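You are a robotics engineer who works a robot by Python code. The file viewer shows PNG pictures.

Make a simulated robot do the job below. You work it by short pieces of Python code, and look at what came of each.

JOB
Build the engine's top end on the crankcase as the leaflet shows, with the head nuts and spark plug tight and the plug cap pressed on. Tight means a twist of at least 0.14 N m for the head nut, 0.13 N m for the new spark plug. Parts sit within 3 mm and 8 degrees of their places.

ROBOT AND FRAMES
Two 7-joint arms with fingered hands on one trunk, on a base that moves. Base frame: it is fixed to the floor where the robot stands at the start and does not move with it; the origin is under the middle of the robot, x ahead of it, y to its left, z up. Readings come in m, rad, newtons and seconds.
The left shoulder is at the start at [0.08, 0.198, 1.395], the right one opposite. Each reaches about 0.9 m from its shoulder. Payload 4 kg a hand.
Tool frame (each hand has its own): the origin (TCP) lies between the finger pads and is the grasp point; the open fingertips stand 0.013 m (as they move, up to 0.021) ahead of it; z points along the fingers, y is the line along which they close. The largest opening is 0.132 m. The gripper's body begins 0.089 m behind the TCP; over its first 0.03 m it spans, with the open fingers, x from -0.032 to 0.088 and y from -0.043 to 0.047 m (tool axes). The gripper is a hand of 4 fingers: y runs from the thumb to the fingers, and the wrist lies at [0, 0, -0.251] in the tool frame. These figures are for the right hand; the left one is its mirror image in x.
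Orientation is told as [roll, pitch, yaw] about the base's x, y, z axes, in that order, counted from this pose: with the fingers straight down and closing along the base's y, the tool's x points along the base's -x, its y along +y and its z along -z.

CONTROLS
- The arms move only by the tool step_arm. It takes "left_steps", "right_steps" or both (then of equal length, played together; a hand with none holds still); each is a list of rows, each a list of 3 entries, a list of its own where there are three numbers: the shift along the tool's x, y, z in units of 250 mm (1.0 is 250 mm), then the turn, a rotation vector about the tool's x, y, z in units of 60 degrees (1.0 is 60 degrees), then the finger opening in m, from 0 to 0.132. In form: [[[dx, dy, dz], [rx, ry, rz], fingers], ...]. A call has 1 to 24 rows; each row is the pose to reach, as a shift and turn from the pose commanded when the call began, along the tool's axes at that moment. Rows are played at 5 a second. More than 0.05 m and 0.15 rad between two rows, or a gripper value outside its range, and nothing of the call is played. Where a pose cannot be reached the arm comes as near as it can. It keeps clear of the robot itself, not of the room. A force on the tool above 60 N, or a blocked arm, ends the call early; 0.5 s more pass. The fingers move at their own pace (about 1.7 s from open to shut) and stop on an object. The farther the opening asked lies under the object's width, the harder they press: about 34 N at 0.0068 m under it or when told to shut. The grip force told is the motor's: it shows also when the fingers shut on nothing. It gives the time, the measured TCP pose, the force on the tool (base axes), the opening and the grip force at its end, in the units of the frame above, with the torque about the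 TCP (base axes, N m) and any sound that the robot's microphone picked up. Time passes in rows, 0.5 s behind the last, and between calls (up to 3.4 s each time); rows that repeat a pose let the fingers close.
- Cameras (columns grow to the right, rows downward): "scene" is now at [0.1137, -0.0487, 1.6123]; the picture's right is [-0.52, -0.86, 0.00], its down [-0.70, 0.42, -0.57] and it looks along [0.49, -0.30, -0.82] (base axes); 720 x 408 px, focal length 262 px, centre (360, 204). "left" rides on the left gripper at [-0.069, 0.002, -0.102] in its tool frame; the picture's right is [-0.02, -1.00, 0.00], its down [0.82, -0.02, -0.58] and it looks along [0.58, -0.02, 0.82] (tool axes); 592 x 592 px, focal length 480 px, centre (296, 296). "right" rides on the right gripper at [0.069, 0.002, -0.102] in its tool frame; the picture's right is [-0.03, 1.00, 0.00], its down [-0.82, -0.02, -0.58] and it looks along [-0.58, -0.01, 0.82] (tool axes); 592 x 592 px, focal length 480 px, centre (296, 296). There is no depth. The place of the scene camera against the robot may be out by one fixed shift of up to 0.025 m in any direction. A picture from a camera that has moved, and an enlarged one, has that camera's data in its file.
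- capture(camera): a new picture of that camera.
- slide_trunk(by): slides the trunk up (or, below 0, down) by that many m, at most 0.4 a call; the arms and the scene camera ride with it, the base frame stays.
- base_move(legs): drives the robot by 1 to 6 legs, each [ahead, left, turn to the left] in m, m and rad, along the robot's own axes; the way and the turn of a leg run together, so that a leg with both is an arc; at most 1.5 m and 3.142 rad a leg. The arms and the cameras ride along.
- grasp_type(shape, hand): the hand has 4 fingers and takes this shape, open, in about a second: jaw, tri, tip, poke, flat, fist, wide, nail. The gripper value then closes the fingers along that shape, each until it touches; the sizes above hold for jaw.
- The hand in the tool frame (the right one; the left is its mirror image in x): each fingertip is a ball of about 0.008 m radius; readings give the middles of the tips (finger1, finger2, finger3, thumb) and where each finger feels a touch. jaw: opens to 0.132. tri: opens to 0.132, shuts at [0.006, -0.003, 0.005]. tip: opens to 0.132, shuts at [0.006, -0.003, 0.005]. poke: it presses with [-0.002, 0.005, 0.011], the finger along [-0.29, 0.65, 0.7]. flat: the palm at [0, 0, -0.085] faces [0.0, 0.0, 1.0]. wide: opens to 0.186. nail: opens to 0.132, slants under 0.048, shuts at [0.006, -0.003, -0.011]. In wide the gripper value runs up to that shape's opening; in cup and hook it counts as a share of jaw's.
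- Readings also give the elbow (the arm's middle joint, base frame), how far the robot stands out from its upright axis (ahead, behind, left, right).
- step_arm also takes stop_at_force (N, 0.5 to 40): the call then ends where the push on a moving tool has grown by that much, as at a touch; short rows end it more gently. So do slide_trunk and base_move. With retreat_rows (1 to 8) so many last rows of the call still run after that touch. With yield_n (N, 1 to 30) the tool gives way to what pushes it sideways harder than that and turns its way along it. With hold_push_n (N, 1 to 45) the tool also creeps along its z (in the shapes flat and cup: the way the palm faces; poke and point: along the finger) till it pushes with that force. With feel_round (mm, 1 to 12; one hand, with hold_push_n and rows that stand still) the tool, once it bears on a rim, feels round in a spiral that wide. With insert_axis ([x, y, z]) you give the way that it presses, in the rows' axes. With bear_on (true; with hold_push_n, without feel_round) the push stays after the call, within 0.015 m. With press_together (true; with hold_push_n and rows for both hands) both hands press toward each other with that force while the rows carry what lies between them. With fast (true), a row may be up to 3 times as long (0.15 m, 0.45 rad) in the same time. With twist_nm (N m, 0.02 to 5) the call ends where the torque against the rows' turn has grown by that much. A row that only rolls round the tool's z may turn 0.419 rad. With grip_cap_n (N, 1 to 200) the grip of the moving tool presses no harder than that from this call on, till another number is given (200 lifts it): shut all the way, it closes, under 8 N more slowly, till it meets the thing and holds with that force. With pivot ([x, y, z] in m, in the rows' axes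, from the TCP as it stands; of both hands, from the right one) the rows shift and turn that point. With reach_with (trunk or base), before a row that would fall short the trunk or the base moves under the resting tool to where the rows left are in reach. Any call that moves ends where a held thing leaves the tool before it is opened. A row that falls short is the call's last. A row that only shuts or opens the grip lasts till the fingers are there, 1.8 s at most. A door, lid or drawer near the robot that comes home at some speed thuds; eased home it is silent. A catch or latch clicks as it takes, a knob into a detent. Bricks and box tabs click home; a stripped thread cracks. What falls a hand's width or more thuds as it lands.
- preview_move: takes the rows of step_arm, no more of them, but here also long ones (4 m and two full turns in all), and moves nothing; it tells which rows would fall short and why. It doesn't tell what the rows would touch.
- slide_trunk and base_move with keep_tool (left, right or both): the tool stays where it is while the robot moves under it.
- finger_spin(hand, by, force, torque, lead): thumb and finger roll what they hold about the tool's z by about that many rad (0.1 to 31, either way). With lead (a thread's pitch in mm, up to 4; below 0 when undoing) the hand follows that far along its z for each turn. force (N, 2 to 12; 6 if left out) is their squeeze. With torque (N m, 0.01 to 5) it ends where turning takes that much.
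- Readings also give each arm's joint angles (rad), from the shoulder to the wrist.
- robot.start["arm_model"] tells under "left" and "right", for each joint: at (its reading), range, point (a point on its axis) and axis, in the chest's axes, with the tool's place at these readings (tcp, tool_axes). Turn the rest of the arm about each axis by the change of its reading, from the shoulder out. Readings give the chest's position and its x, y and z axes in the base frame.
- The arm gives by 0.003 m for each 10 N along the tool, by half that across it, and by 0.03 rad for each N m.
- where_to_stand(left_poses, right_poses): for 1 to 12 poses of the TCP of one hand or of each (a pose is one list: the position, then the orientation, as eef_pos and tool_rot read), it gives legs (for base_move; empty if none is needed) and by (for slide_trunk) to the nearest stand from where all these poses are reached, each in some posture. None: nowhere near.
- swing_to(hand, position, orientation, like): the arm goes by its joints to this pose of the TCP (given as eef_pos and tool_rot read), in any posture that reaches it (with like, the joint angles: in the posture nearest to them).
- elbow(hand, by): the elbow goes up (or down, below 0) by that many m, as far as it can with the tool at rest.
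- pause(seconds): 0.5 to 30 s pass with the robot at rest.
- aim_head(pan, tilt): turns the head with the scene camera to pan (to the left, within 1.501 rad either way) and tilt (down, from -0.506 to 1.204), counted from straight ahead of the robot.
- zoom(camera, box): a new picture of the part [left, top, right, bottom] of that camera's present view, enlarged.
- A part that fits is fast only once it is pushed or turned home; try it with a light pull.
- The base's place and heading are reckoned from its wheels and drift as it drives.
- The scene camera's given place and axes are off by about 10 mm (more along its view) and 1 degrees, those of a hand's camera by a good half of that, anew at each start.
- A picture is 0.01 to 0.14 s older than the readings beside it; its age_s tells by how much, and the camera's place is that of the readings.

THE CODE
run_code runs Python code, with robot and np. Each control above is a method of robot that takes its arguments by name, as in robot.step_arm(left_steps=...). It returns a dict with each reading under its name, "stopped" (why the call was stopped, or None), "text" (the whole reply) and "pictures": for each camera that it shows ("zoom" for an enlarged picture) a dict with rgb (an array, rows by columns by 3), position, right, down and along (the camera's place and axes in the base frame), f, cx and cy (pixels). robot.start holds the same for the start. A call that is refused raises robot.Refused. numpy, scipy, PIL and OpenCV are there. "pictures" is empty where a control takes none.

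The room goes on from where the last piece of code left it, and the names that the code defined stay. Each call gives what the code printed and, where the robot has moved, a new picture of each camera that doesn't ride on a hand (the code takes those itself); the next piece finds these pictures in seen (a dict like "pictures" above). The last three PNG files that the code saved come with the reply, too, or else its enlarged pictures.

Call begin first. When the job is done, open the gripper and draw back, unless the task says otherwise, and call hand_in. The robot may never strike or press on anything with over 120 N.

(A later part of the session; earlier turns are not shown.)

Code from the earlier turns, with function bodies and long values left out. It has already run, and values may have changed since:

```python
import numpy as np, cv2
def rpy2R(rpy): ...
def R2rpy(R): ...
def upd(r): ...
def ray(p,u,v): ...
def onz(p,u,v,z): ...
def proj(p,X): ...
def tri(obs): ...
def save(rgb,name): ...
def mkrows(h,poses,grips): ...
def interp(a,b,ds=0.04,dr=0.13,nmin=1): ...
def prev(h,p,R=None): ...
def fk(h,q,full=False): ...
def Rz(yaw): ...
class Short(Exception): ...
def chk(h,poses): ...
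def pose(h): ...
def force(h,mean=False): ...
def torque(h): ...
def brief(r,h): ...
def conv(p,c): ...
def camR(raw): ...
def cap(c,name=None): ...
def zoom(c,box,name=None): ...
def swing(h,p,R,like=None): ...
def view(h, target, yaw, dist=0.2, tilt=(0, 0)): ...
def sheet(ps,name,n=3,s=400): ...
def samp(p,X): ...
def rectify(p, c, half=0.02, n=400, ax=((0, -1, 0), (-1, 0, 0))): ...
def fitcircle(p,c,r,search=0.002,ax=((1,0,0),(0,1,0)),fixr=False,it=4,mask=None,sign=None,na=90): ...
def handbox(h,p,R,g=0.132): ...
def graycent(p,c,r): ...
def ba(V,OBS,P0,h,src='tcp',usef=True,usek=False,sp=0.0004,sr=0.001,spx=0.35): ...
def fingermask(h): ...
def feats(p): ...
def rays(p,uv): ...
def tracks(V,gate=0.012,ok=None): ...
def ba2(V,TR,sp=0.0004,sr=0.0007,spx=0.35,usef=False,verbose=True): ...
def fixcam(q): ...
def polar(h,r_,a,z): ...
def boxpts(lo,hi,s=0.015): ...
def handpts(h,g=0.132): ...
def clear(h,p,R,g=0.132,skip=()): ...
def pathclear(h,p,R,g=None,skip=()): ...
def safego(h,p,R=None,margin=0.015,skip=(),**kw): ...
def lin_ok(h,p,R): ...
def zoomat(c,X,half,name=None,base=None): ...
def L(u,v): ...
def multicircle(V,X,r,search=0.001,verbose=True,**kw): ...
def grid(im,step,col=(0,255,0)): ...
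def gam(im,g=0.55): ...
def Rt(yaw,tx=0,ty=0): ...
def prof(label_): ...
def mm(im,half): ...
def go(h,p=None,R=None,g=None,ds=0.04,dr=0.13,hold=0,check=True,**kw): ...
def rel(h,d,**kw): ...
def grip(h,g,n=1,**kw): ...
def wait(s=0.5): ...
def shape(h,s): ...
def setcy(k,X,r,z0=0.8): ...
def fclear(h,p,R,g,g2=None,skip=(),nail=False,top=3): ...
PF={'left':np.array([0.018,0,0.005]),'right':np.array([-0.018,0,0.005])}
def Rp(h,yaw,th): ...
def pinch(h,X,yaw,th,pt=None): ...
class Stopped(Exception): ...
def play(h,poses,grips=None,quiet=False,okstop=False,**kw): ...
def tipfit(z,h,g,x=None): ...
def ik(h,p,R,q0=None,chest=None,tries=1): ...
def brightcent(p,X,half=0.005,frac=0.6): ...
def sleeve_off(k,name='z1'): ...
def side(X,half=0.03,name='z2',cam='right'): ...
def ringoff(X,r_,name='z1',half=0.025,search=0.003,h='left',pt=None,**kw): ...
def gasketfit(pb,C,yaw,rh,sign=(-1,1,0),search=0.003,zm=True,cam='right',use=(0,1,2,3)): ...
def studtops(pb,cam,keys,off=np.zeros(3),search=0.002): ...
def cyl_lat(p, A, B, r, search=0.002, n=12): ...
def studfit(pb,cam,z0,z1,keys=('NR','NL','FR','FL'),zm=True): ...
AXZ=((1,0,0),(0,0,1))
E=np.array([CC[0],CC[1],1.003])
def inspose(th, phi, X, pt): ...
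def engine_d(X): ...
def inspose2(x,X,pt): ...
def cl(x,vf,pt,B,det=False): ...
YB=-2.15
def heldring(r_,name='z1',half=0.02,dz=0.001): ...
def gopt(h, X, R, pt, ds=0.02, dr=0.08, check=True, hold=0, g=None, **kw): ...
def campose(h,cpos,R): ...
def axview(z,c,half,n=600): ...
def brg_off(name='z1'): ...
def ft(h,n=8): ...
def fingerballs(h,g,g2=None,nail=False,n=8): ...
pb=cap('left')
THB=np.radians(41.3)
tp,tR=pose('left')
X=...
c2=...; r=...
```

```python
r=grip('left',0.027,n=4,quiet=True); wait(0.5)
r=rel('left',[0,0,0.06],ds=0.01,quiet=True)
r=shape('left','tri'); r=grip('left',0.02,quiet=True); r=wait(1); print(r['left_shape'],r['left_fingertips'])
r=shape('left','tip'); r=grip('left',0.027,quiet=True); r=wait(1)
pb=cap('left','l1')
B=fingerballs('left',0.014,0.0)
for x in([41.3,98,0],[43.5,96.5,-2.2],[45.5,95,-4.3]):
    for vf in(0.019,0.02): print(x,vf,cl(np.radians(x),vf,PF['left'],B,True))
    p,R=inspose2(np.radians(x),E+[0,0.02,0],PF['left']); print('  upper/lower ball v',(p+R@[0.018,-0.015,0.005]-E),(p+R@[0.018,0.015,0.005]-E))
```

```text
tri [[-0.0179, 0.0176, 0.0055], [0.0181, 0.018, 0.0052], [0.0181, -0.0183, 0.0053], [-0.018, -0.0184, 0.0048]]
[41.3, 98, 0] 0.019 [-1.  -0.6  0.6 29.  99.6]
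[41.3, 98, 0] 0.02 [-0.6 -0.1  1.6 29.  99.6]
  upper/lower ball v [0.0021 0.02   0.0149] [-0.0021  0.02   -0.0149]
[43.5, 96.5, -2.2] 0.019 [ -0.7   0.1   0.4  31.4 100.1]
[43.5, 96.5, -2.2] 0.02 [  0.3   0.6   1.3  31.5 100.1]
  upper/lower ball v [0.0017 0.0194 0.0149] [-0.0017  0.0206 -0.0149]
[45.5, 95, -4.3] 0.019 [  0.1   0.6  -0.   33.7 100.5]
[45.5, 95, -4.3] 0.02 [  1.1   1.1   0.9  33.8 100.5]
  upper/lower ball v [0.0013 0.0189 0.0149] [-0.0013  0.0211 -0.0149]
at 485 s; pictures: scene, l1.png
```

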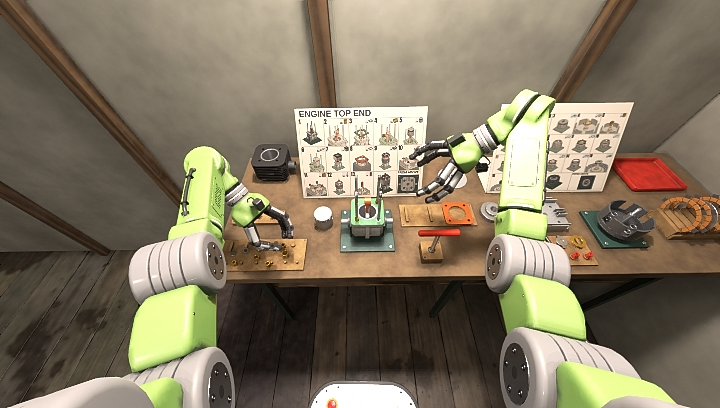

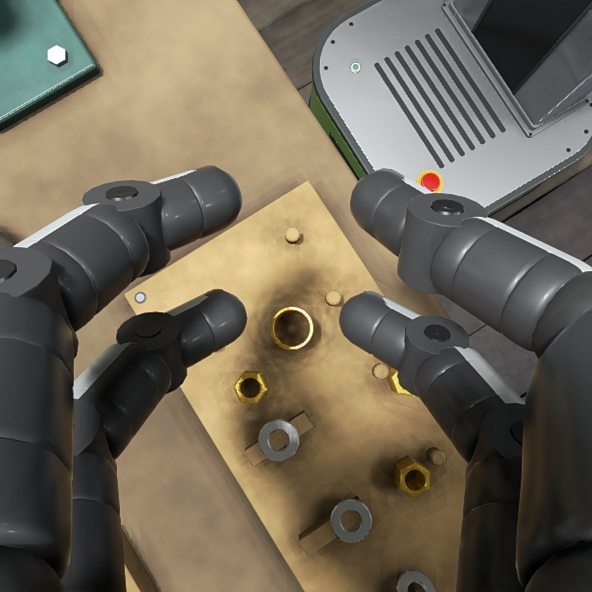

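```python
THB=np.radians(45)
X=np.array([0.5762,0.1343,0.8763])
r=gopt('left',X+[0,0,0.012],Rp('left',YB,THB),PF['left'],ds=0.01,hold=1,quiet=True); wait(0.5)
X,d=ringoff(X,0.009)
r=rel('left',d-[0,0,0.0007],ds=0.004,stop_at_force=3,hold=1,quiet=True); wait(0.5)
for i in range(6):
    X,d=ringoff(X,0.009); e_=d-[0,0,0.0007]
    if np.linalg.norm(e_)<0.00045 and abs(e_[2])<0.0003: break
    r=rel('left',e_*0.8,hold=1,quiet=True); wait(0.5)
r=grip('left',0.0,grip_cap_n=4); r=wait(0.8); brief(r,'left'); print(r['left_fingertips'])
def heldring2(name='z2'):
    pb=cap('left'); tp,tR=pb['tool']; c0=tp+tR@PF['left']; z=zoomat('left',c0,0.02,name,pb)
    ax=tR@np.array([np.sin(THB),0,np.cos(THB)]); a1=tR[:,1]; a2=np.cross(ax,a1)
    c,rr,e=fitcircle(z,c0-ax*0.0007,0.009,0.0012,ax=(a1,a2),sign=(-1,-1,-1),mask=lambda t:np.abs(np.cos(t))<0.8)
    c2=z['position']+(c-z['position'])*0.009/rr; print('held r %.3f e %.3f'%(rr*1e3,e*1e3),'lat %.2f %.2f a %.2f'%((c2-c0)@a1*1e3,(c2-c0)@a2*1e3,-(c2-c0)@ax*1e3))
    return tR.T@(c2-tp)
heldring2(None)
r=rel('left',[0,0,0.006],ds=0.002,hold=1,okstop=True)
for i in range(2):
    r=wait(5); print(r['left_fingertips']); BT=heldring2()
```

```text
ring [0.5768 0.1334 0.8763] r 8.97 e 0.009 by size [0.5767 0.1334 0.8758] off mm [  1.1414  -0.4557 -11.2723]
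ring [0.5782 0.133  0.8758] r 9.06 e 0.009 by size [0.5783 0.1331 0.8766] off mm [-0.0303 -0.0772  0.9995]
L t=490.9 pos [0.5732 0.1255 0.8919] rpy [-0.005 -0.781 -2.151] F [-0.4 -0.5  0. ] mF [ 0.05 -0.01  0.38] T [-0.   -0.04  0.01] w 0.0047 gf 4.0
   | left_touch: [-, [0.0187, 0.0082, 0.0046], [0.0179, -0.0091, 0.005], -]
L t=491.7 pos [0.5733 0.1255 0.892 ] rpy [-0.005 -0.781 -2.151] F [ 0.  -0.2  0.8] mF [ 0.3  -0.03 -0.1 ] T [0.03 0.02 0.04] w 0.0045 gf 3.9
   | left_touch: [-, [0.018, 0.0083, 0.0051], [0.0182, -0.009, 0.0053], -]
[[-0.018, 0.0061, 0.0041], [0.0184, 0.0148, 0.0052], [0.0179, -0.0153, 0.0054], [-0.0196, -0.0061, 0.0051]]
held r 9.027 e 0.008 lat -0.00 -0.01 a 1.12
L t=492.8 pos [0.5731 0.1259 0.8983] rpy [-0.005 -0.781 -2.151] F [0.  0.4 0.8]  T [-0.01 -0.    0.04] w 0.0044 gf 3.8
   | left_touch: [-, [0.0192, 0.0088, 0.0051], [0.0187, -0.009, 0.0043], -]
[[-0.018, 0.0061, 0.0041], [0.0184, 0.0148, 0.0052], [0.0179, -0.0153, 0.0054], [-0.0196, -0.0061, 0.0051]]
held r 9.027 e 0.008 lat -0.00 -0.01 a 1.12
[[-0.018, 0.0061, 0.0041], [0.0184, 0.0148, 0.0052], [0.0179, -0.0153, 0.0054], [-0.0196, -0.0061, 0.0051]]
held r 9.029 e 0.009 lat -0.00 -0.02 a 1.15
at 503 s; pictures: scene, z1.png, z2.png
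```

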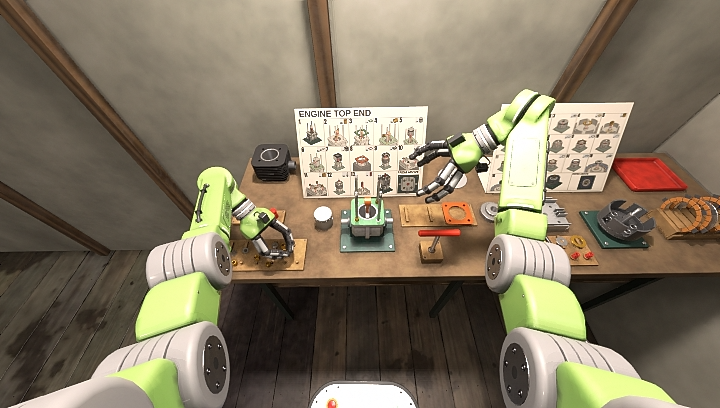

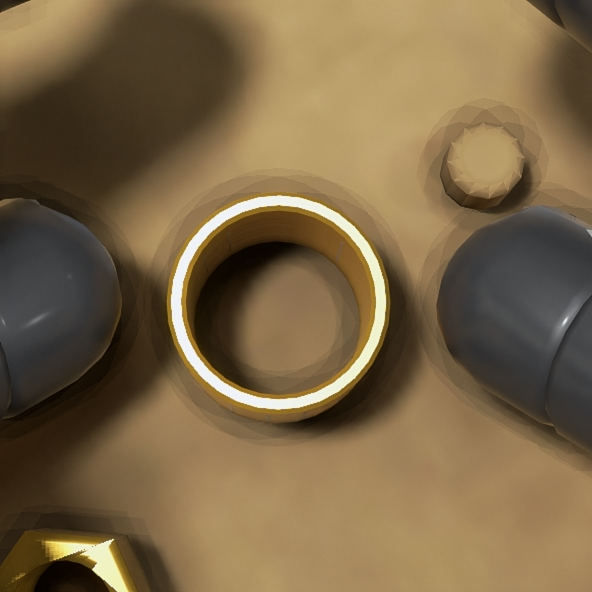

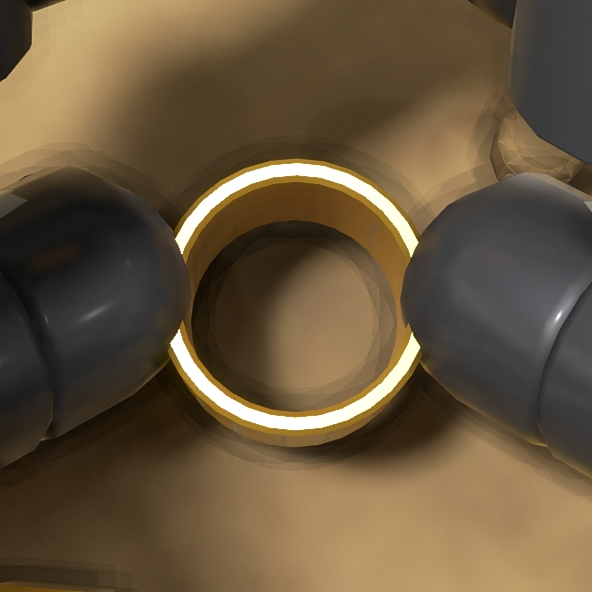

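```python
AXT=np.array([np.sin(THB),0,np.cos(THB)]); BLEAD=BT+0.0175*AXT
r=gopt('left',[0.59,0.135,0.95],pose('left')[1],PF['left'],ds=0.012,quiet=True)
r=gopt('left',[0.66,0.10,0.99],Rp('left',-1.0,THB),PF['left'],quiet=True)
r=gopt('left',[0.69,0.04,1.0],Rp('left',-0.4,THB),PF['left'],quiet=True)
RI=inspose2(np.radians([45.3,95,-4.0]),E,PF['left'])[1]; print(RI@AXT)
r=gopt('left',E+[0,0.068,0],RI,BLEAD,hold=1,quiet=True)
r=gopt('left',E+[0,0.020,0],RI,BLEAD,ds=0.006,hold=1,stop_at_force=3); wait(0.5)
def brg_off(name='z1'):
    pb=cap('left'); tp,tR=pb['tool']; c0=tp+tR@BT; z=zoomat('left',c0,0.018,None,pb)
    if name: save(axview(z,c0,0.016,800),name+'.png')
    ax=tR@AXT; a1=tR[:,1]; a2=np.cross(ax,a1); mk=lambda t:np.abs(np.cos(t))<0.7
    cb,rb,eb=fitcircle(z,c0+ax*0.0003,0.0093,0.0005,ax=(a1,a2),mask=mk,fixr=True,na=180)
    lead=tp+tR@BLEAD; ay=np.arctan2(tR[2,1],tR[0,1]); mk=lambda t:np.abs(np.cos(t-ay))<0.7
    best=None
    for dx in(-0.0015,0,0.0015):
        ce,re,ee=fitcircle(z,np.array([lead[0]+dx,E[1]+0.0085,lead[2]]),0.0135,0.002,ax=AXZ,mask=mk,fixr=True,sign=(-1,0,1),na=180)
        if best is None or ee<best[2]: best=(ce,re,ee)
    ce,re,ee=best; d=(ce-lead)*[1,0,1]
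    print('trail shift',(cb-c0)*1e3,'lead',(lead-E)*1e3,'eye',(ce-E)*1e3,'%.3f'%(ee*1e3),'off',d*1e3,'axis',ax)
    return d
d=brg_off(); zs=zoom('scene',[335,190,385,218],'z3'); zr=side(E+[0,0.01,0],0.035)
```

```text
[-0.0009 -0.9976 -0.0699]
L t=517.6 pos [ 0.6783 -0.0605  1.0056] rpy [-1.463  0.015  0.784] F [-0.1  0.1  0. ]  T [-0.    0.01  0.  ] w 0.0044 gf 3.7
   | left_touch: [-, [0.0181, 0.0095, 0.0053], [0.0179, -0.0093, 0.0048], -]
trail shift [-0.0161 -0.2981 -0.0378] lead [ 0.8393 20.5507  1.2248] eye [-0.3847  8.5     0.9029] 0.041 off [-1.224 -0.    -0.322] axis [-0.0047 -0.9978 -0.0655]
at 518 s; pictures: scene, z1.png, z3.png, z2.png
```

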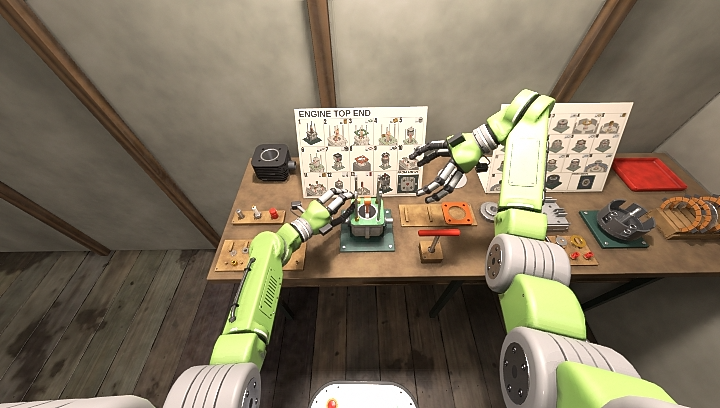

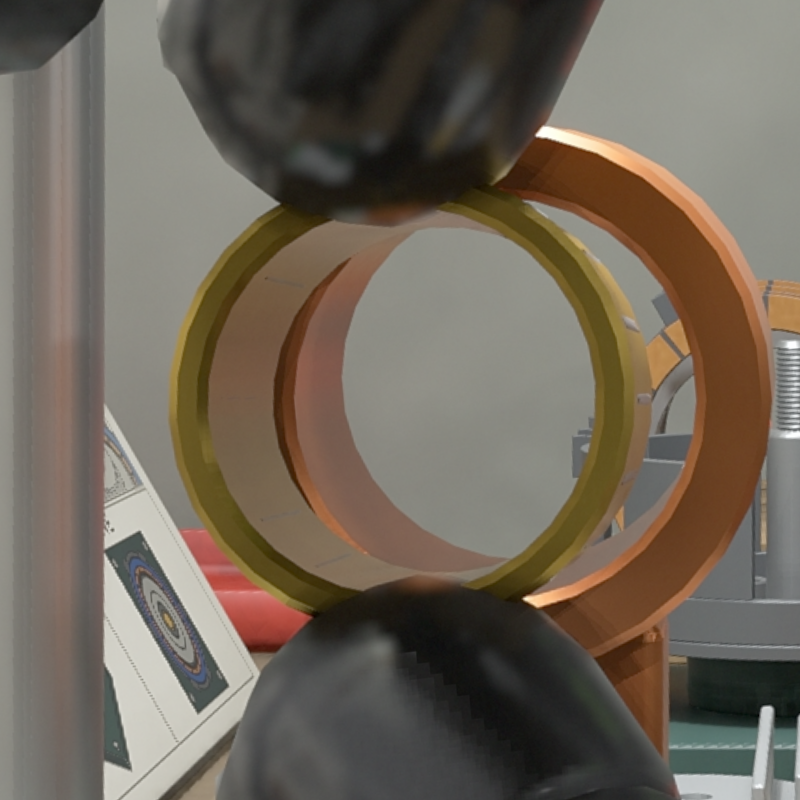

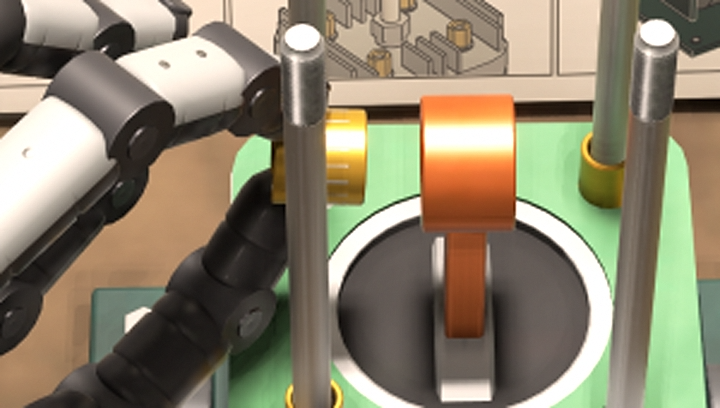

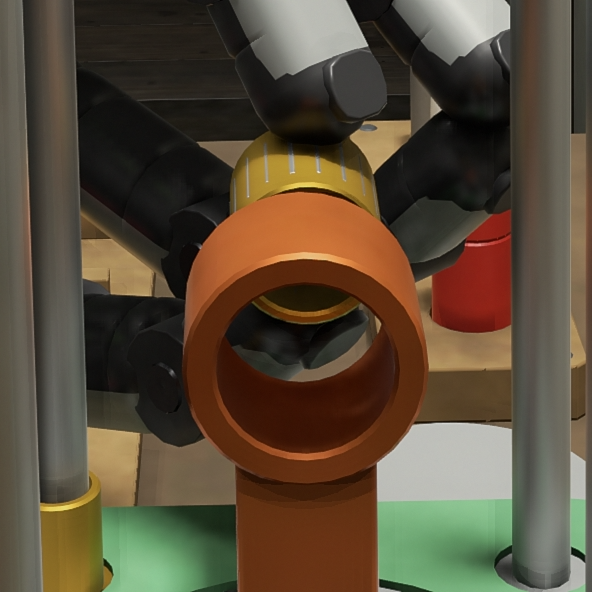

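```python
r=rel('left',d+[0,-0.009,0],ds=0.002,hold=1,stop_at_force=3,quiet=True); wait(0.5)
for i in range(4):
    d=brg_off(None)
    if np.linalg.norm(d)<0.00028: break
    r=rel('left',d*0.9,hold=1,quiet=True); wait(0.5)
r=rel('left',[0,-0.0055,-0.0001],ds=0.001,hold=1,stop_at_force=3); r=wait(0.5); brief(r,'left')
d=brg_off()
zs=zoom('scene',[335,190,385,218],'z3'); zr=side(E+[0,0.01,0],0.035)
```

```text
trail shift [ 0.0343 -0.299  -0.0275] lead [-0.87   11.4553  0.15  ] eye [-0.1316  8.5    -0.1224] 0.068 off [ 0.7384 -0.     -0.2725] axis [-0.0051 -0.9978 -0.0654]
trail shift [ 0.0383 -0.2982 -0.0407] lead [-0.2095 10.7817  0.7941] eye [-0.5899  8.5     1.7262] 0.076 off [-0.3805 -0.      0.9321] axis [-0.0052 -0.9978 -0.0655]
trail shift [ 0.0339 -0.2992 -0.0256] lead [-0.7249 10.3903  0.2084] eye [-0.6067  8.5     0.1206] 0.076 off [ 0.1183 -0.     -0.0878] axis [-0.0057 -0.9979 -0.065 ]
   (cmd reset; err 0.0045 0.003)
L t=523.9 pos [ 0.6768 -0.0718  1.0047] rpy [-1.465  0.016  0.784] F [0.8 3.7 0. ]  T [ 0.   -0.05  0.  ] w 0.0044 gf 4.1
   | left_touch: [-, [0.018, 0.0083, 0.0058], [0.0187, -0.009, 0.0061], -] | stopped in row 6 (left hand): the force on the tool changed by as much as was asked; the commanded pose now lies on the row's line, as far along as the tool got
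L t=524.4 pos [ 0.6768 -0.0718  1.0047] rpy [-1.465  0.016  0.784] F [-0.4  2.   0.2] mF [0.69 2.07 0.29] T [-0.03  0.03 -0.04] w 0.0044 gf 4.1
   | left_touch: [-, [0.0183, 0.0089, 0.0044], [0.0189, -0.0089, 0.0056], -]
trail shift [ 0.0321 -0.3079  0.1123] lead [-0.2191  8.8118  0.6336] eye [-0.5004  8.5     0.66  ] 0.081 off [-0.2813 -0.      0.0265] axis [-0.0047 -0.998  -0.0636]
at 524 s; pictures: scene, z1.png, z3.png, z2.png
```

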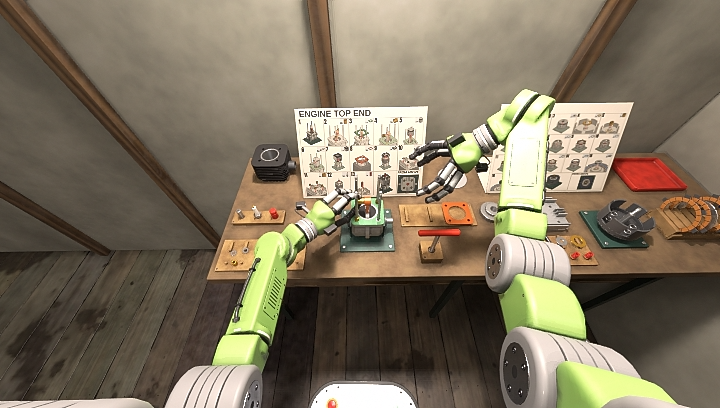

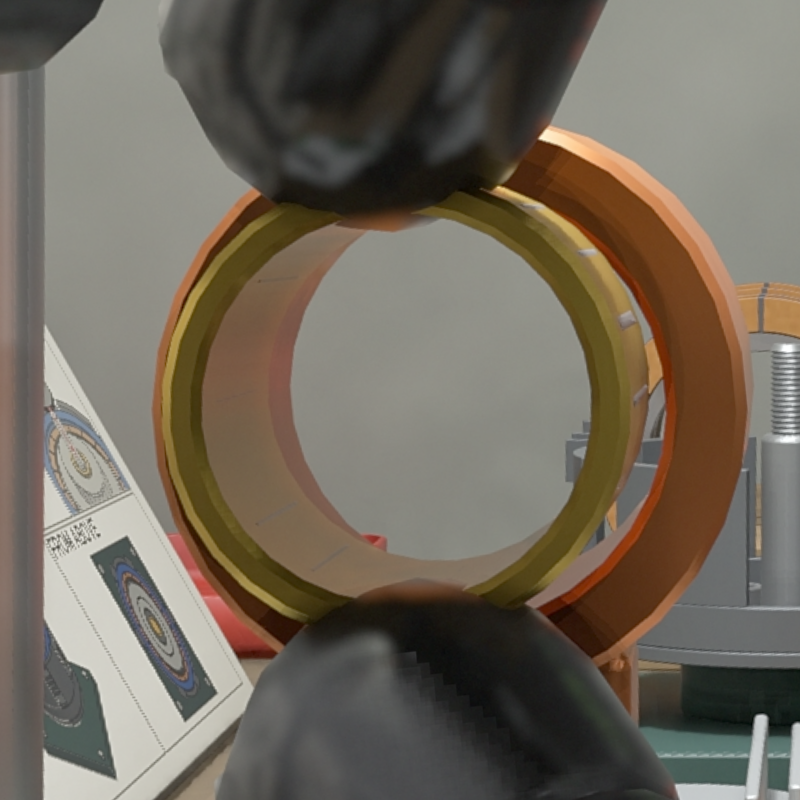

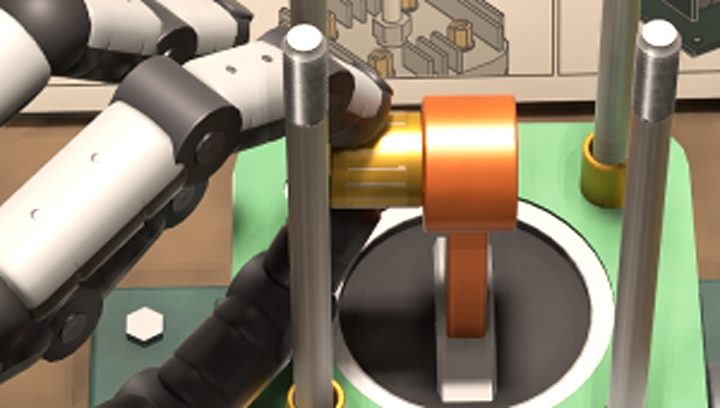

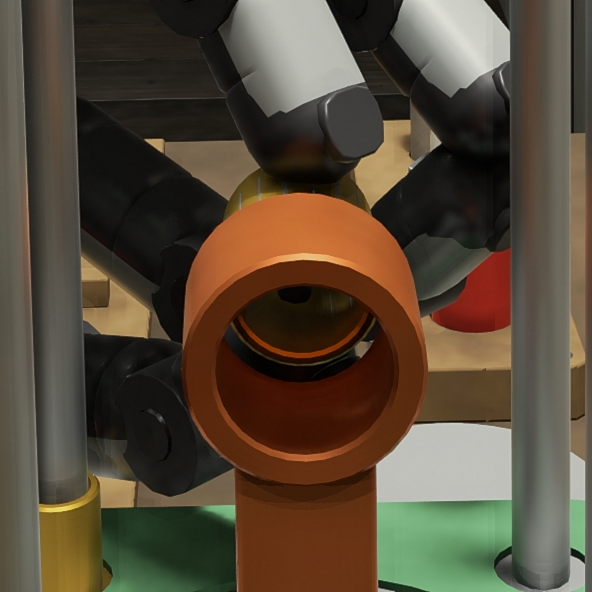

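```python
r=rel('left',[0,0.0015,0],ds=0.001,hold=1,okstop=True,quiet=True); wait(0.5)
def circ3(z,pts,X,r_=None):
    # circle in the x-z plane through X from picked points of an axview picture
    pass
def brg_off(name='z1'):
    pb=cap('left'); tp,tR=pb['tool']; c0=tp+tR@BT; z=zoomat('left',c0,0.018,None,pb)
    lead=tp+tR@BLEAD; ay=np.arctan2(tR[2,1],tR[0,1])
    best=None
    for dz in(-0.0008,0,0.0008):
        c,rr,e=fitcircle(z,lead+[0,0.0003,dz],0.0078,0.0007,ax=AXZ,mask=lambda t:(np.cos(t)>0.35)|((np.sin(t)<-0.8)&(np.cos(t)>-0.3)),fixr=True,na=240)
        if best is None or e<best[2]: best=(c,rr,e)
    cl_,_,el=best; best=None
    for dx in(-0.001,0,0.001):
      for dz in(-0.001,0.0005):
        ce,re,ee=fitcircle(z,np.array([cl_[0]+dx,E[1]+0.0085,cl_[2]+dz]),0.0135,0.0012,ax=AXZ,mask=lambda t:np.abs(np.cos(t-ay))<0.85,fixr=True,sign=(-1,0,1),na=240)
        if best is None or ee<best[2]: best=(ce,re,ee)
    ce,re,ee=best; d=(ce-cl_)*[1,0,1]
    im=np.ascontiguousarray(axview(z,c0,0.016,800).astype(np.uint8))
    for c,r_,col in((cl_,0.0078,(0,255,0)),(ce,0.0135,(0,0,255)),(ce,0.00965,(0,0,255))):
        for t in np.arange(0,6.28,0.1):
            X=c+r_*np.array([np.cos(t),0,np.sin(t)]); o=z['position']; X=o+(X-o)*(c0[1]-o[1])/(X[1]-o[1])
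            cv2.circle(im,(int(400-(X[0]-c0[0])*25000),int(400-(X[2]-c0[2])*25000)),1,col,-1)
    if name: save(im,name+'.png')
    print('lead-model',(cl_-lead)*1e3,'%.3f'%(el*1e3),'lead',(cl_-E)*1e3,'eye',(ce-E)*1e3,'%.3f'%(ee*1e3),'off',d*1e3)
    return d
d=brg_off()
```

```text
lead-model [-0.042   0.3     0.1194] 0.015 lead [-0.237   9.7141  0.6498] eye [-0.5903  8.5     0.1059] 0.063 off [-0.3533 -0.     -0.5439]
at 526 s; pictures: scene, z1.png
```

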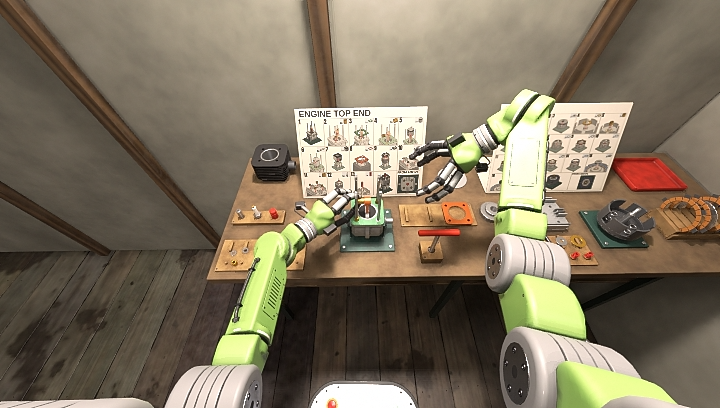

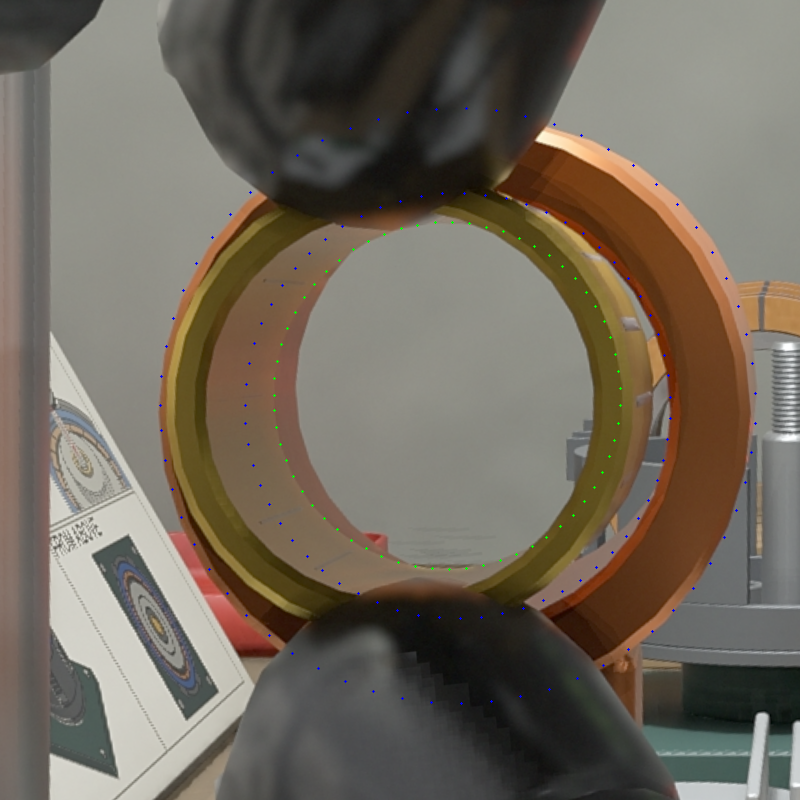

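```python
for i in range(5):
    r=rel('left',d*0.9,hold=1,quiet=True); wait(0.5)
    d=brg_off(None)
    if np.linalg.norm(d)<0.00022: break
r=rel('left',[0,-0.004,0],ds=0.0008,hold=1,stop_at_force=2.5); r=wait(0.5); brief(r,'left')
d=brg_off()
zs=zoom('scene',[335,190,385,218],'z3'); zr=side(E+[0,0.01,0],0.035)
```

```text
lead-model [0.104  0.3    0.0082] 0.015 lead [-0.2059  8.3346  0.9925] eye [-0.987   8.5     1.3925] 0.041 off [-0.7812  0.      0.4001]
lead-model [0.1012 0.3    0.0067] 0.017 lead [-1.7267 10.751   0.2546] eye [-1.3906  8.5     0.196 ] 0.041 off [ 0.3361 -0.     -0.0586]
lead-model [0.0996 0.3    0.006 ] 0.014 lead [-1.7655 10.7734  0.2838] eye [-1.3664  8.5     0.1973] 0.040 off [ 0.3991 -0.     -0.0865]
lead-model [0.0999 0.3    0.0062] 0.015 lead [-1.7653 10.7734  0.2542] eye [-1.7456  8.5     1.4789] 0.038 off [ 0.0197 -0.      1.2246]
lead-model [ 0.2685  0.3    -0.5663] 0.012 lead [-0.3156  9.6749  0.8378] eye [-0.3726  8.5     0.3481] 0.052 off [-0.0569 -0.     -0.4897]
L t=532.0 pos [ 0.6762 -0.074   1.0058] rpy [-1.463  0.013  0.783] F [-0.1  0.4 -1.1]  T [ 0.01 -0.02 -0.03] w 0.0046 gf 4.2
   | left_touch: [-, [0.0179, 0.0098, 0.0061], [0.0177, -0.0087, 0.0053], -]
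L t=532.6 pos [ 0.6762 -0.0741  1.0058] rpy [-1.463  0.015  0.782] F [-0.5 -0.5 -1.9] mF [ 0.02  0.65 -1.03] T [-0.   -0.03 -0.05] w 0.0046 gf 4.2
   | left_touch: [-, [0.018, 0.0104, 0.006], [0.0183, -0.0085, 0.0052], -]
lead-model [-0.215   0.3    -0.0843] 0.028 lead [-1.1437  7.0675  1.5109] eye [-0.7283  8.5     0.7922] 0.021 off [ 0.4153  0.     -0.7187]
at 533 s; pictures: scene, z1.png, z3.png, z2.png
```

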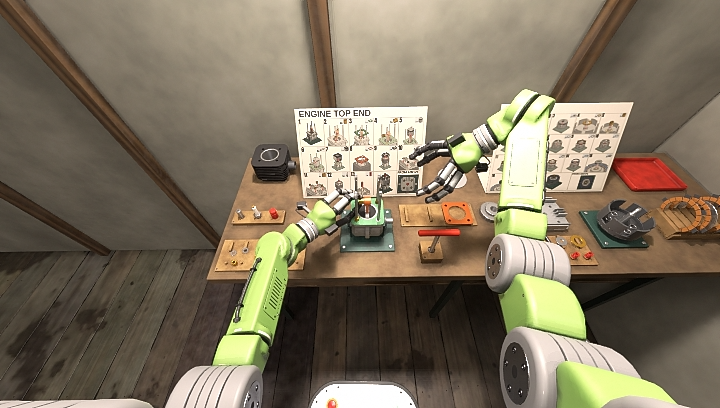

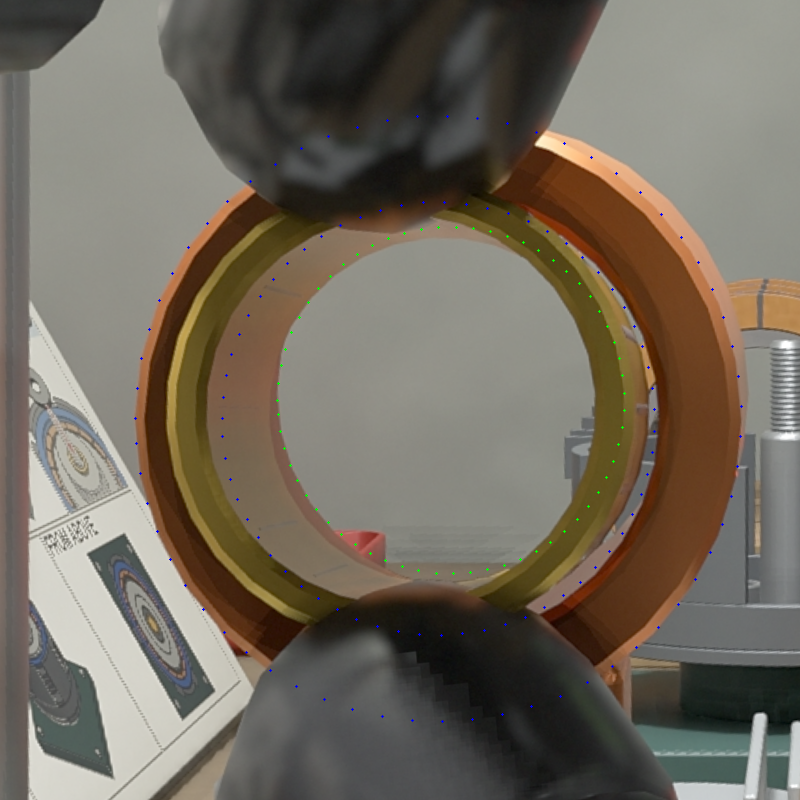

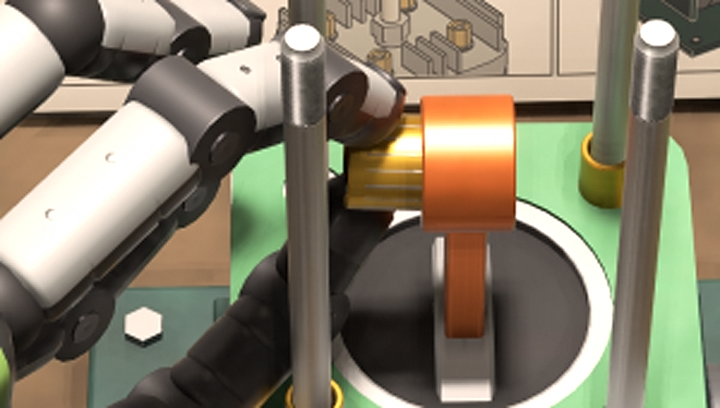

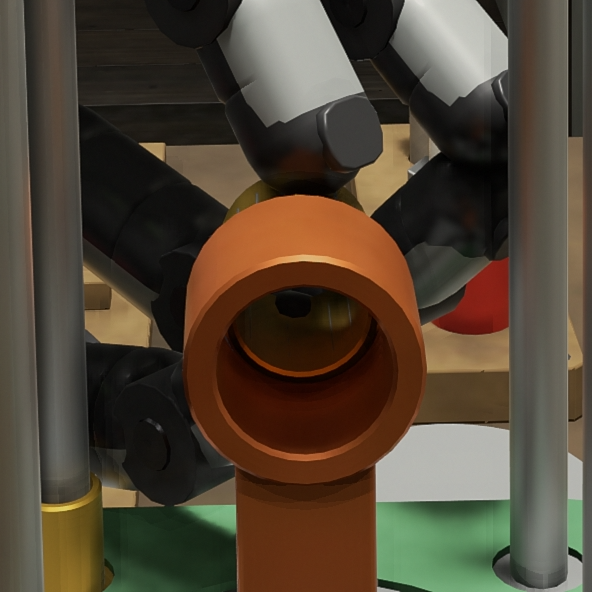

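```python
r=rel('left',[0,-0.002,-0.0006],ds=0.0007,hold=1,stop_at_force=3); r=wait(0.5); brief(r,'left')
zs=zoom('scene',[335,190,385,218],'z3')
r=rel('left',[0,-0.0022,0],ds=0.0007,hold=1,stop_at_force=3.5); ft('left',4)
d=brg_off()
zs=zoom('scene',[335,190,385,218],'z4')
```

```text
L t=533.6 pos [ 0.6777 -0.0773  1.0048] rpy [-1.463  0.015  0.782] F [-0.8  0.6 -0.9]  T [-0.   -0.04 -0.01] w 0.0046 gf 4.2
   | left_touch: [-, [0.0183, 0.0106, 0.0056], [0.0181, -0.0092, 0.0045], -]
L t=534.1 pos [ 0.6777 -0.0775  1.0048] rpy [-1.463  0.015  0.782] F [-0.1  0.6 -1.4] mF [-0.75  0.61 -1.2 ] T [ 0.01 -0.06 -0.02] w 0.0046 gf 4.0
   | left_touch: [-, [0.0185, 0.0099, 0.0063], [0.0178, -0.0089, 0.0045], -]
L t=535.3 pos [ 0.6764 -0.0781  1.0045] rpy [-1.463  0.013  0.78 ] F [-0.1  1.7 -1.3]  T [ 0.08 -0.05 -0.05] w 0.0046 gf 3.8
   | left_touch: [-, [0.0187, 0.0106, 0.0063], [0.0182, -0.0088, 0.0048], -]
F [-0.1   1.55 -0.27] T [ 0.059 -0.009 -0.038] [None, [0.018, 0.01, 0.0058], [0.0182, -0.0093, 0.0045], None]
lead-model [-0.3227  0.3    -0.5438] 0.011 lead [-0.7683  2.577  -0.2624] eye [-2.1399  8.5    -1.4674] 0.046 off [-1.3716  0.     -1.205 ]
at 537 s; pictures: scene, z3.png, z1.png, z4.png
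```

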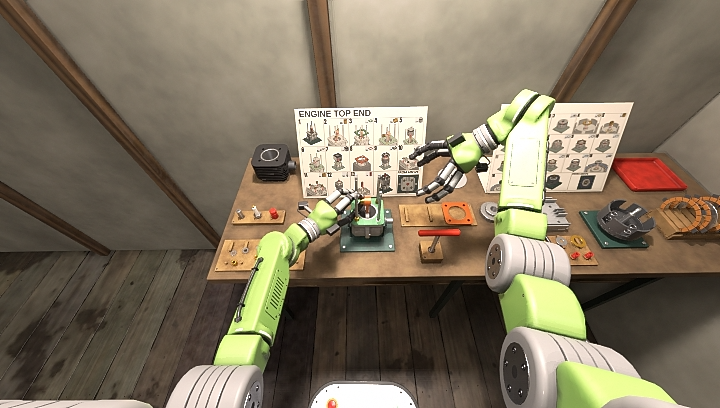

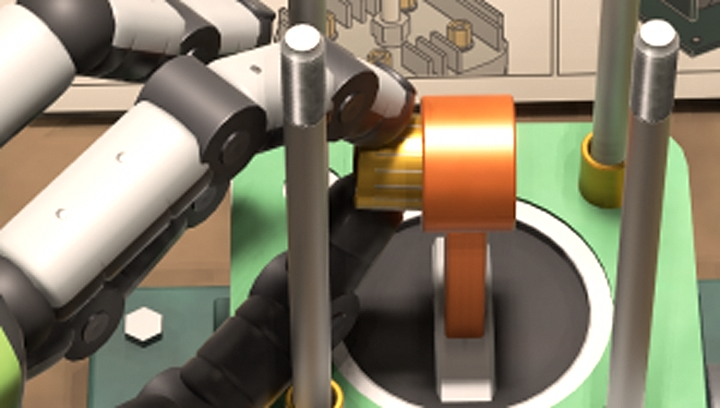

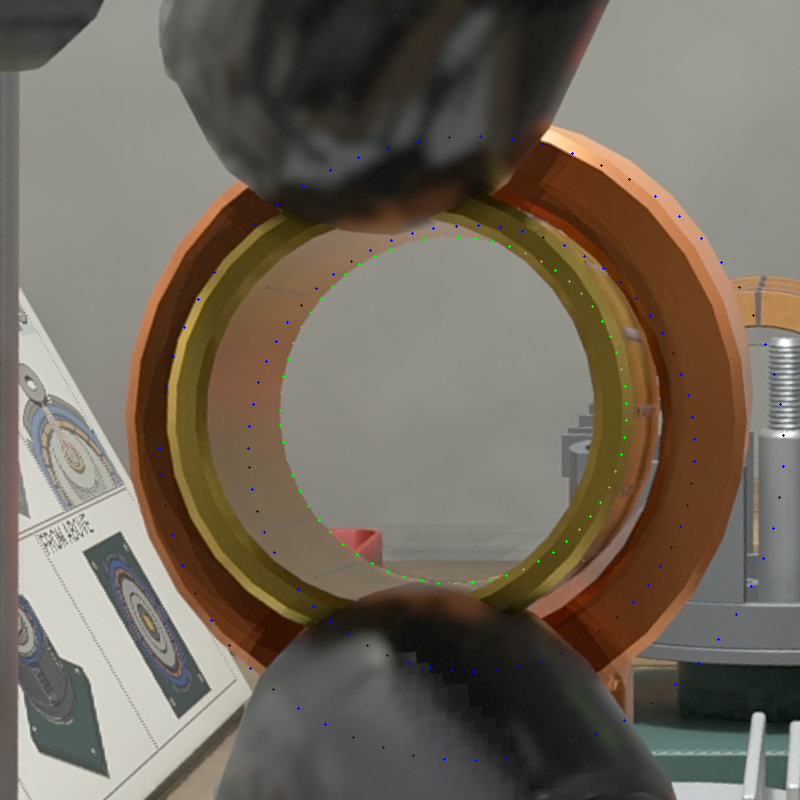

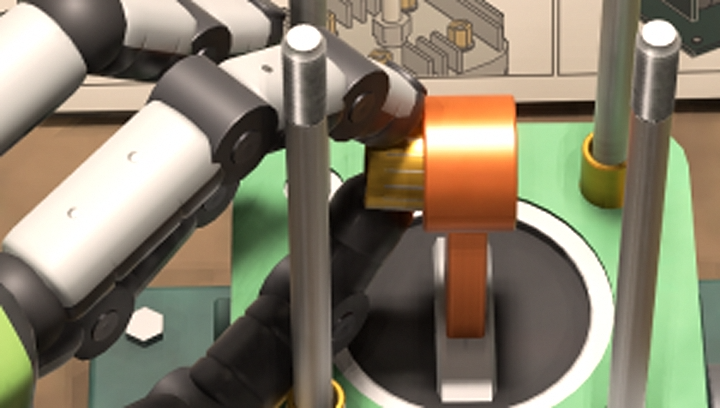

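```python
def look():
    pb=cap('left'); tp,tR=pb['tool']; z=zoomat('left',E+[0,0.02,0],0.02,None,pb); a=axview(z,E+[0,0.02,0],0.018,408)
    zs=zoom('scene',[345,195,380,215]); return np.hstack([a,zs['rgb']])
o=[]
r=grip('left',0.017,n=3); r=wait(0.7); brief(r,'left'); o.append(look())
r=grip('left',0.0205,n=3); r=wait(0.7); brief(r,'left'); print(r['left_fingertips']); o.append(look())
save(np.vstack(o),'sh.png')
```

```text
L t=538.9 pos [ 0.6776 -0.0777  1.0059] rpy [-1.466  0.014  0.786] F [ 0.6  2.7 -1.1] mF [ 0.02  2.06 -0.6 ] T [-0.   -0.04  0.04] w 0.0189 gf 0.1
   | left_touch: [-, [0.0264, 0.0384, -0.0225], -, [-0.0142, -0.0188, 0.0142]]
L t=539.6 pos [ 0.6762 -0.0778  1.0052] rpy [-1.468  0.016  0.786] F [-0.5  3.7  0.3] mF [-0.4   3.77 -0.38] T [-0.05 -0.03  0.08] w 0.0143 gf 0.0
   | left_touch: [-, [0.0195, 0.0083, 0.007], -, [-0.0138, -0.019, 0.0146]]
L t=541.3 pos [ 0.6764 -0.078   1.0054] rpy [-1.466  0.015  0.786] F [0.5 0.7 0. ] mF [-0.22  1.05 -0.22] T [-0.    0.02 -0.01] w 0.0207 gf 0.0
   | left_touch: [-, [0.0272, 0.0401, -0.0211], -, [-0.015, -0.022, 0.0144]]
L t=542.0 pos [ 0.6764 -0.078   1.0054] rpy [-1.466  0.015  0.786] F [0.3 0.1 0.8] mF [0.02 0.8  0.23] T [ 0.04 -0.    0.  ] w 0.0202 gf 0.1
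   | left_touch: [-, [0.0272, 0.0403, -0.0215], -, [-0.0128, -0.0204, 0.014]]
[[-0.0186, 0.0178, 0.005], [0.018, 0.0176, 0.0052], [0.0174, -0.0176, 0.0061], [-0.0179, -0.018, 0.0051]]
at 542 s; pictures: scene, sh.png
```

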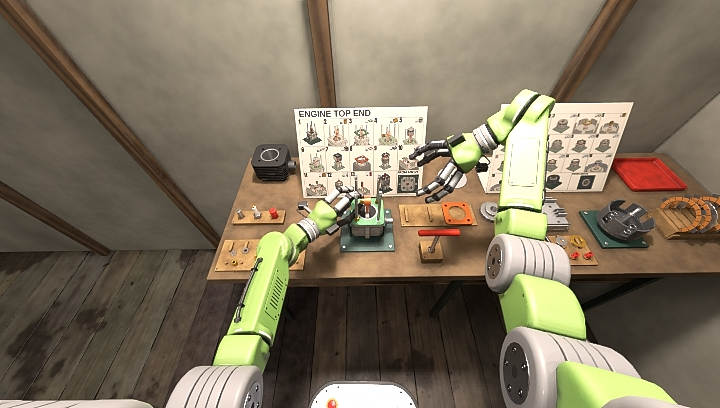

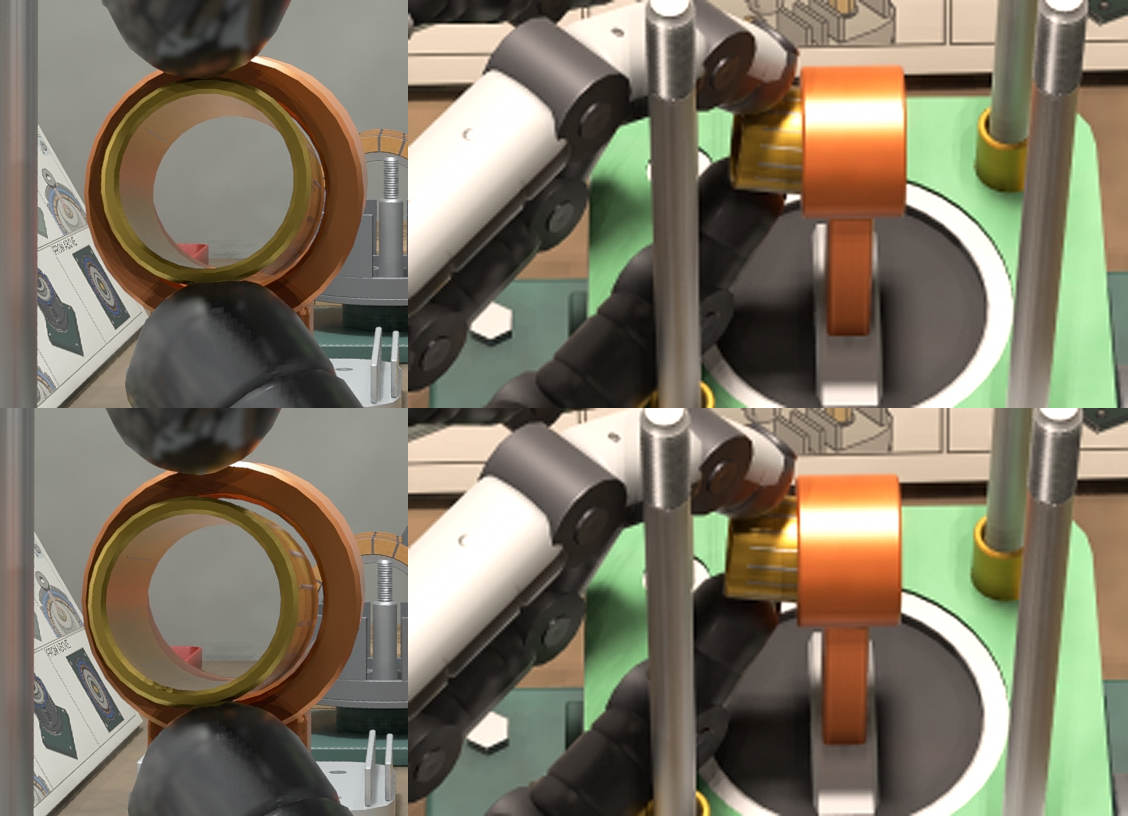

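```python
o=[]
for i in range(2):
    r=rel('left',[0.0005,0.001,0.0004],ds=0.0004,hold=1,quiet=True,okstop=True); r=wait(0.5); brief(r,'left'); o.append(look())
save(np.vstack(o),'sh.png')
```

```text
L t=544.0 pos [ 0.6765 -0.0782  1.0051] rpy [-1.466  0.015  0.786] F [-1.2  0.   0.7] mF [0.25 1.03 0.08] T [0.01 0.01 0.  ] w 0.02 gf 0.0
   | left_touch: [-, [0.0269, 0.0386, -0.0217], -, [-0.0142, -0.0195, 0.0138]]
L t=545.7 pos [ 0.6784 -0.0787  1.0037] rpy [-1.466  0.015  0.786] F [ 0.2  1.2 -0.4] mF [ 0.43  0.93 -0.32] T [-0.02 -0.    0.01] w 0.02 gf 0.0
   | left_touch: [-, -, -, [-0.014, -0.0216, 0.0147]]
at 546 s; pictures: scene, sh.png
```

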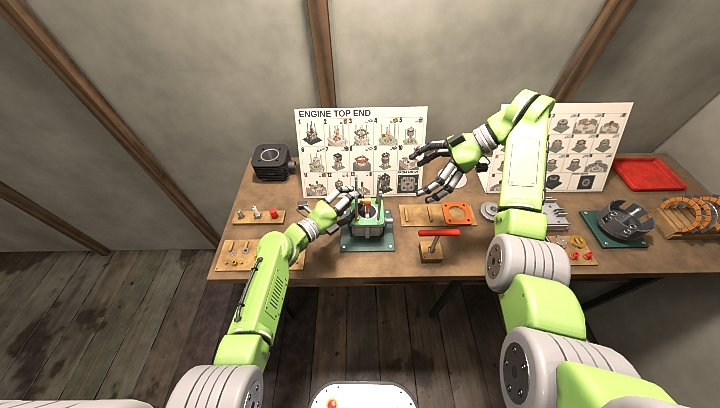

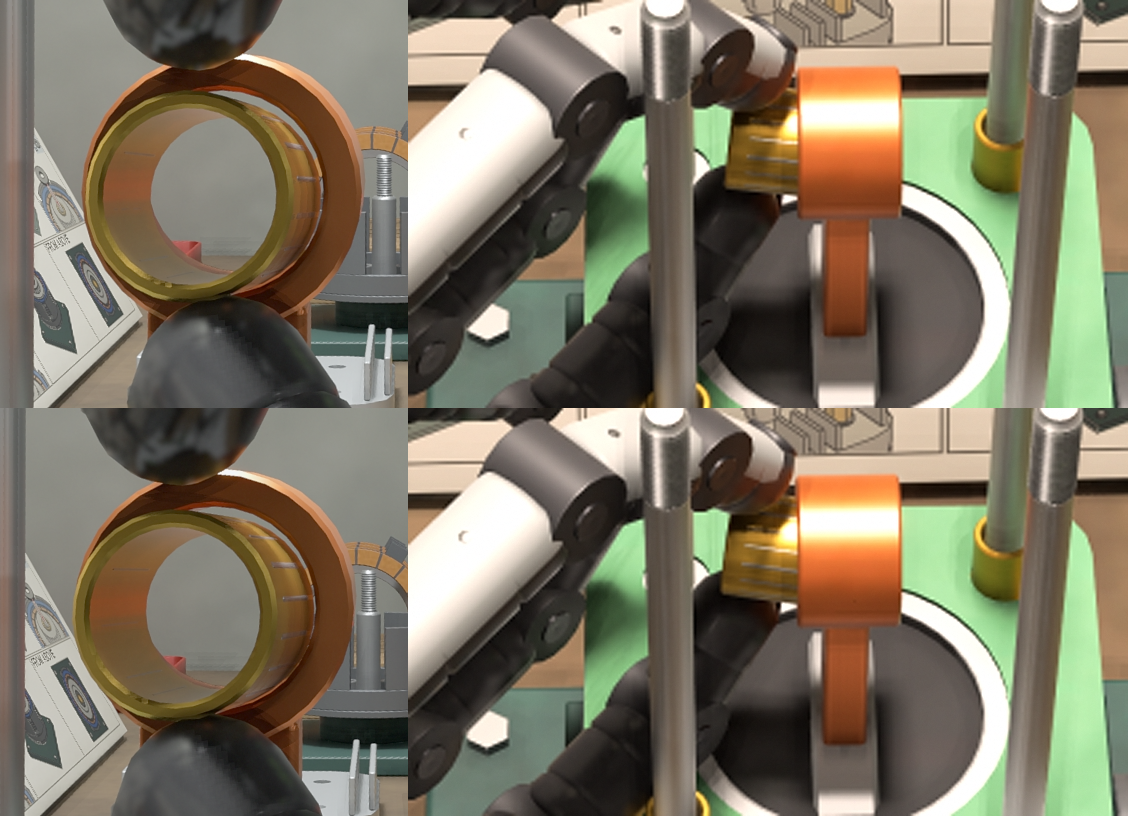

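```python
r=grip('left',0.0,grip_cap_n=4,okstop=True); r=wait(0.8); brief(r,'left'); print(r['left_fingertips'])
save(look(),'sh.png'); zr=side(E+[0,0.01,0],0.035)
```

```text
L t=547.0 pos [ 0.6786 -0.0786  1.0041] rpy [-1.461  0.015  0.784] F [-0.5  0.5  0. ] mF [-0.08  0.08 -0.04] T [ 0.01 -0.03  0.02] w 0.0059 gf 4.1
   | left_touch: [-, [0.0179, 0.0112, 0.006], [0.0181, -0.0081, 0.0047], -]
L t=548.0 pos [ 0.6786 -0.0784  1.0042] rpy [-1.461  0.015  0.784] F [-0.7 -0.6  0.2] mF [-0.15  0.16  0.13] T [-0.01  0.01 -0.03] w 0.0032 gf 3.7
   | left_touch: [-, [0.0178, 0.0111, 0.0058], [0.018, -0.0065, 0.0046], -]
[[-0.0175, 0.0065, 0.005], [0.0179, 0.0171, 0.0061], [0.0188, -0.0132, 0.0051], [-0.0197, -0.0058, 0.0042]]
at 548 s; pictures: scene, sh.png, z2.png
```

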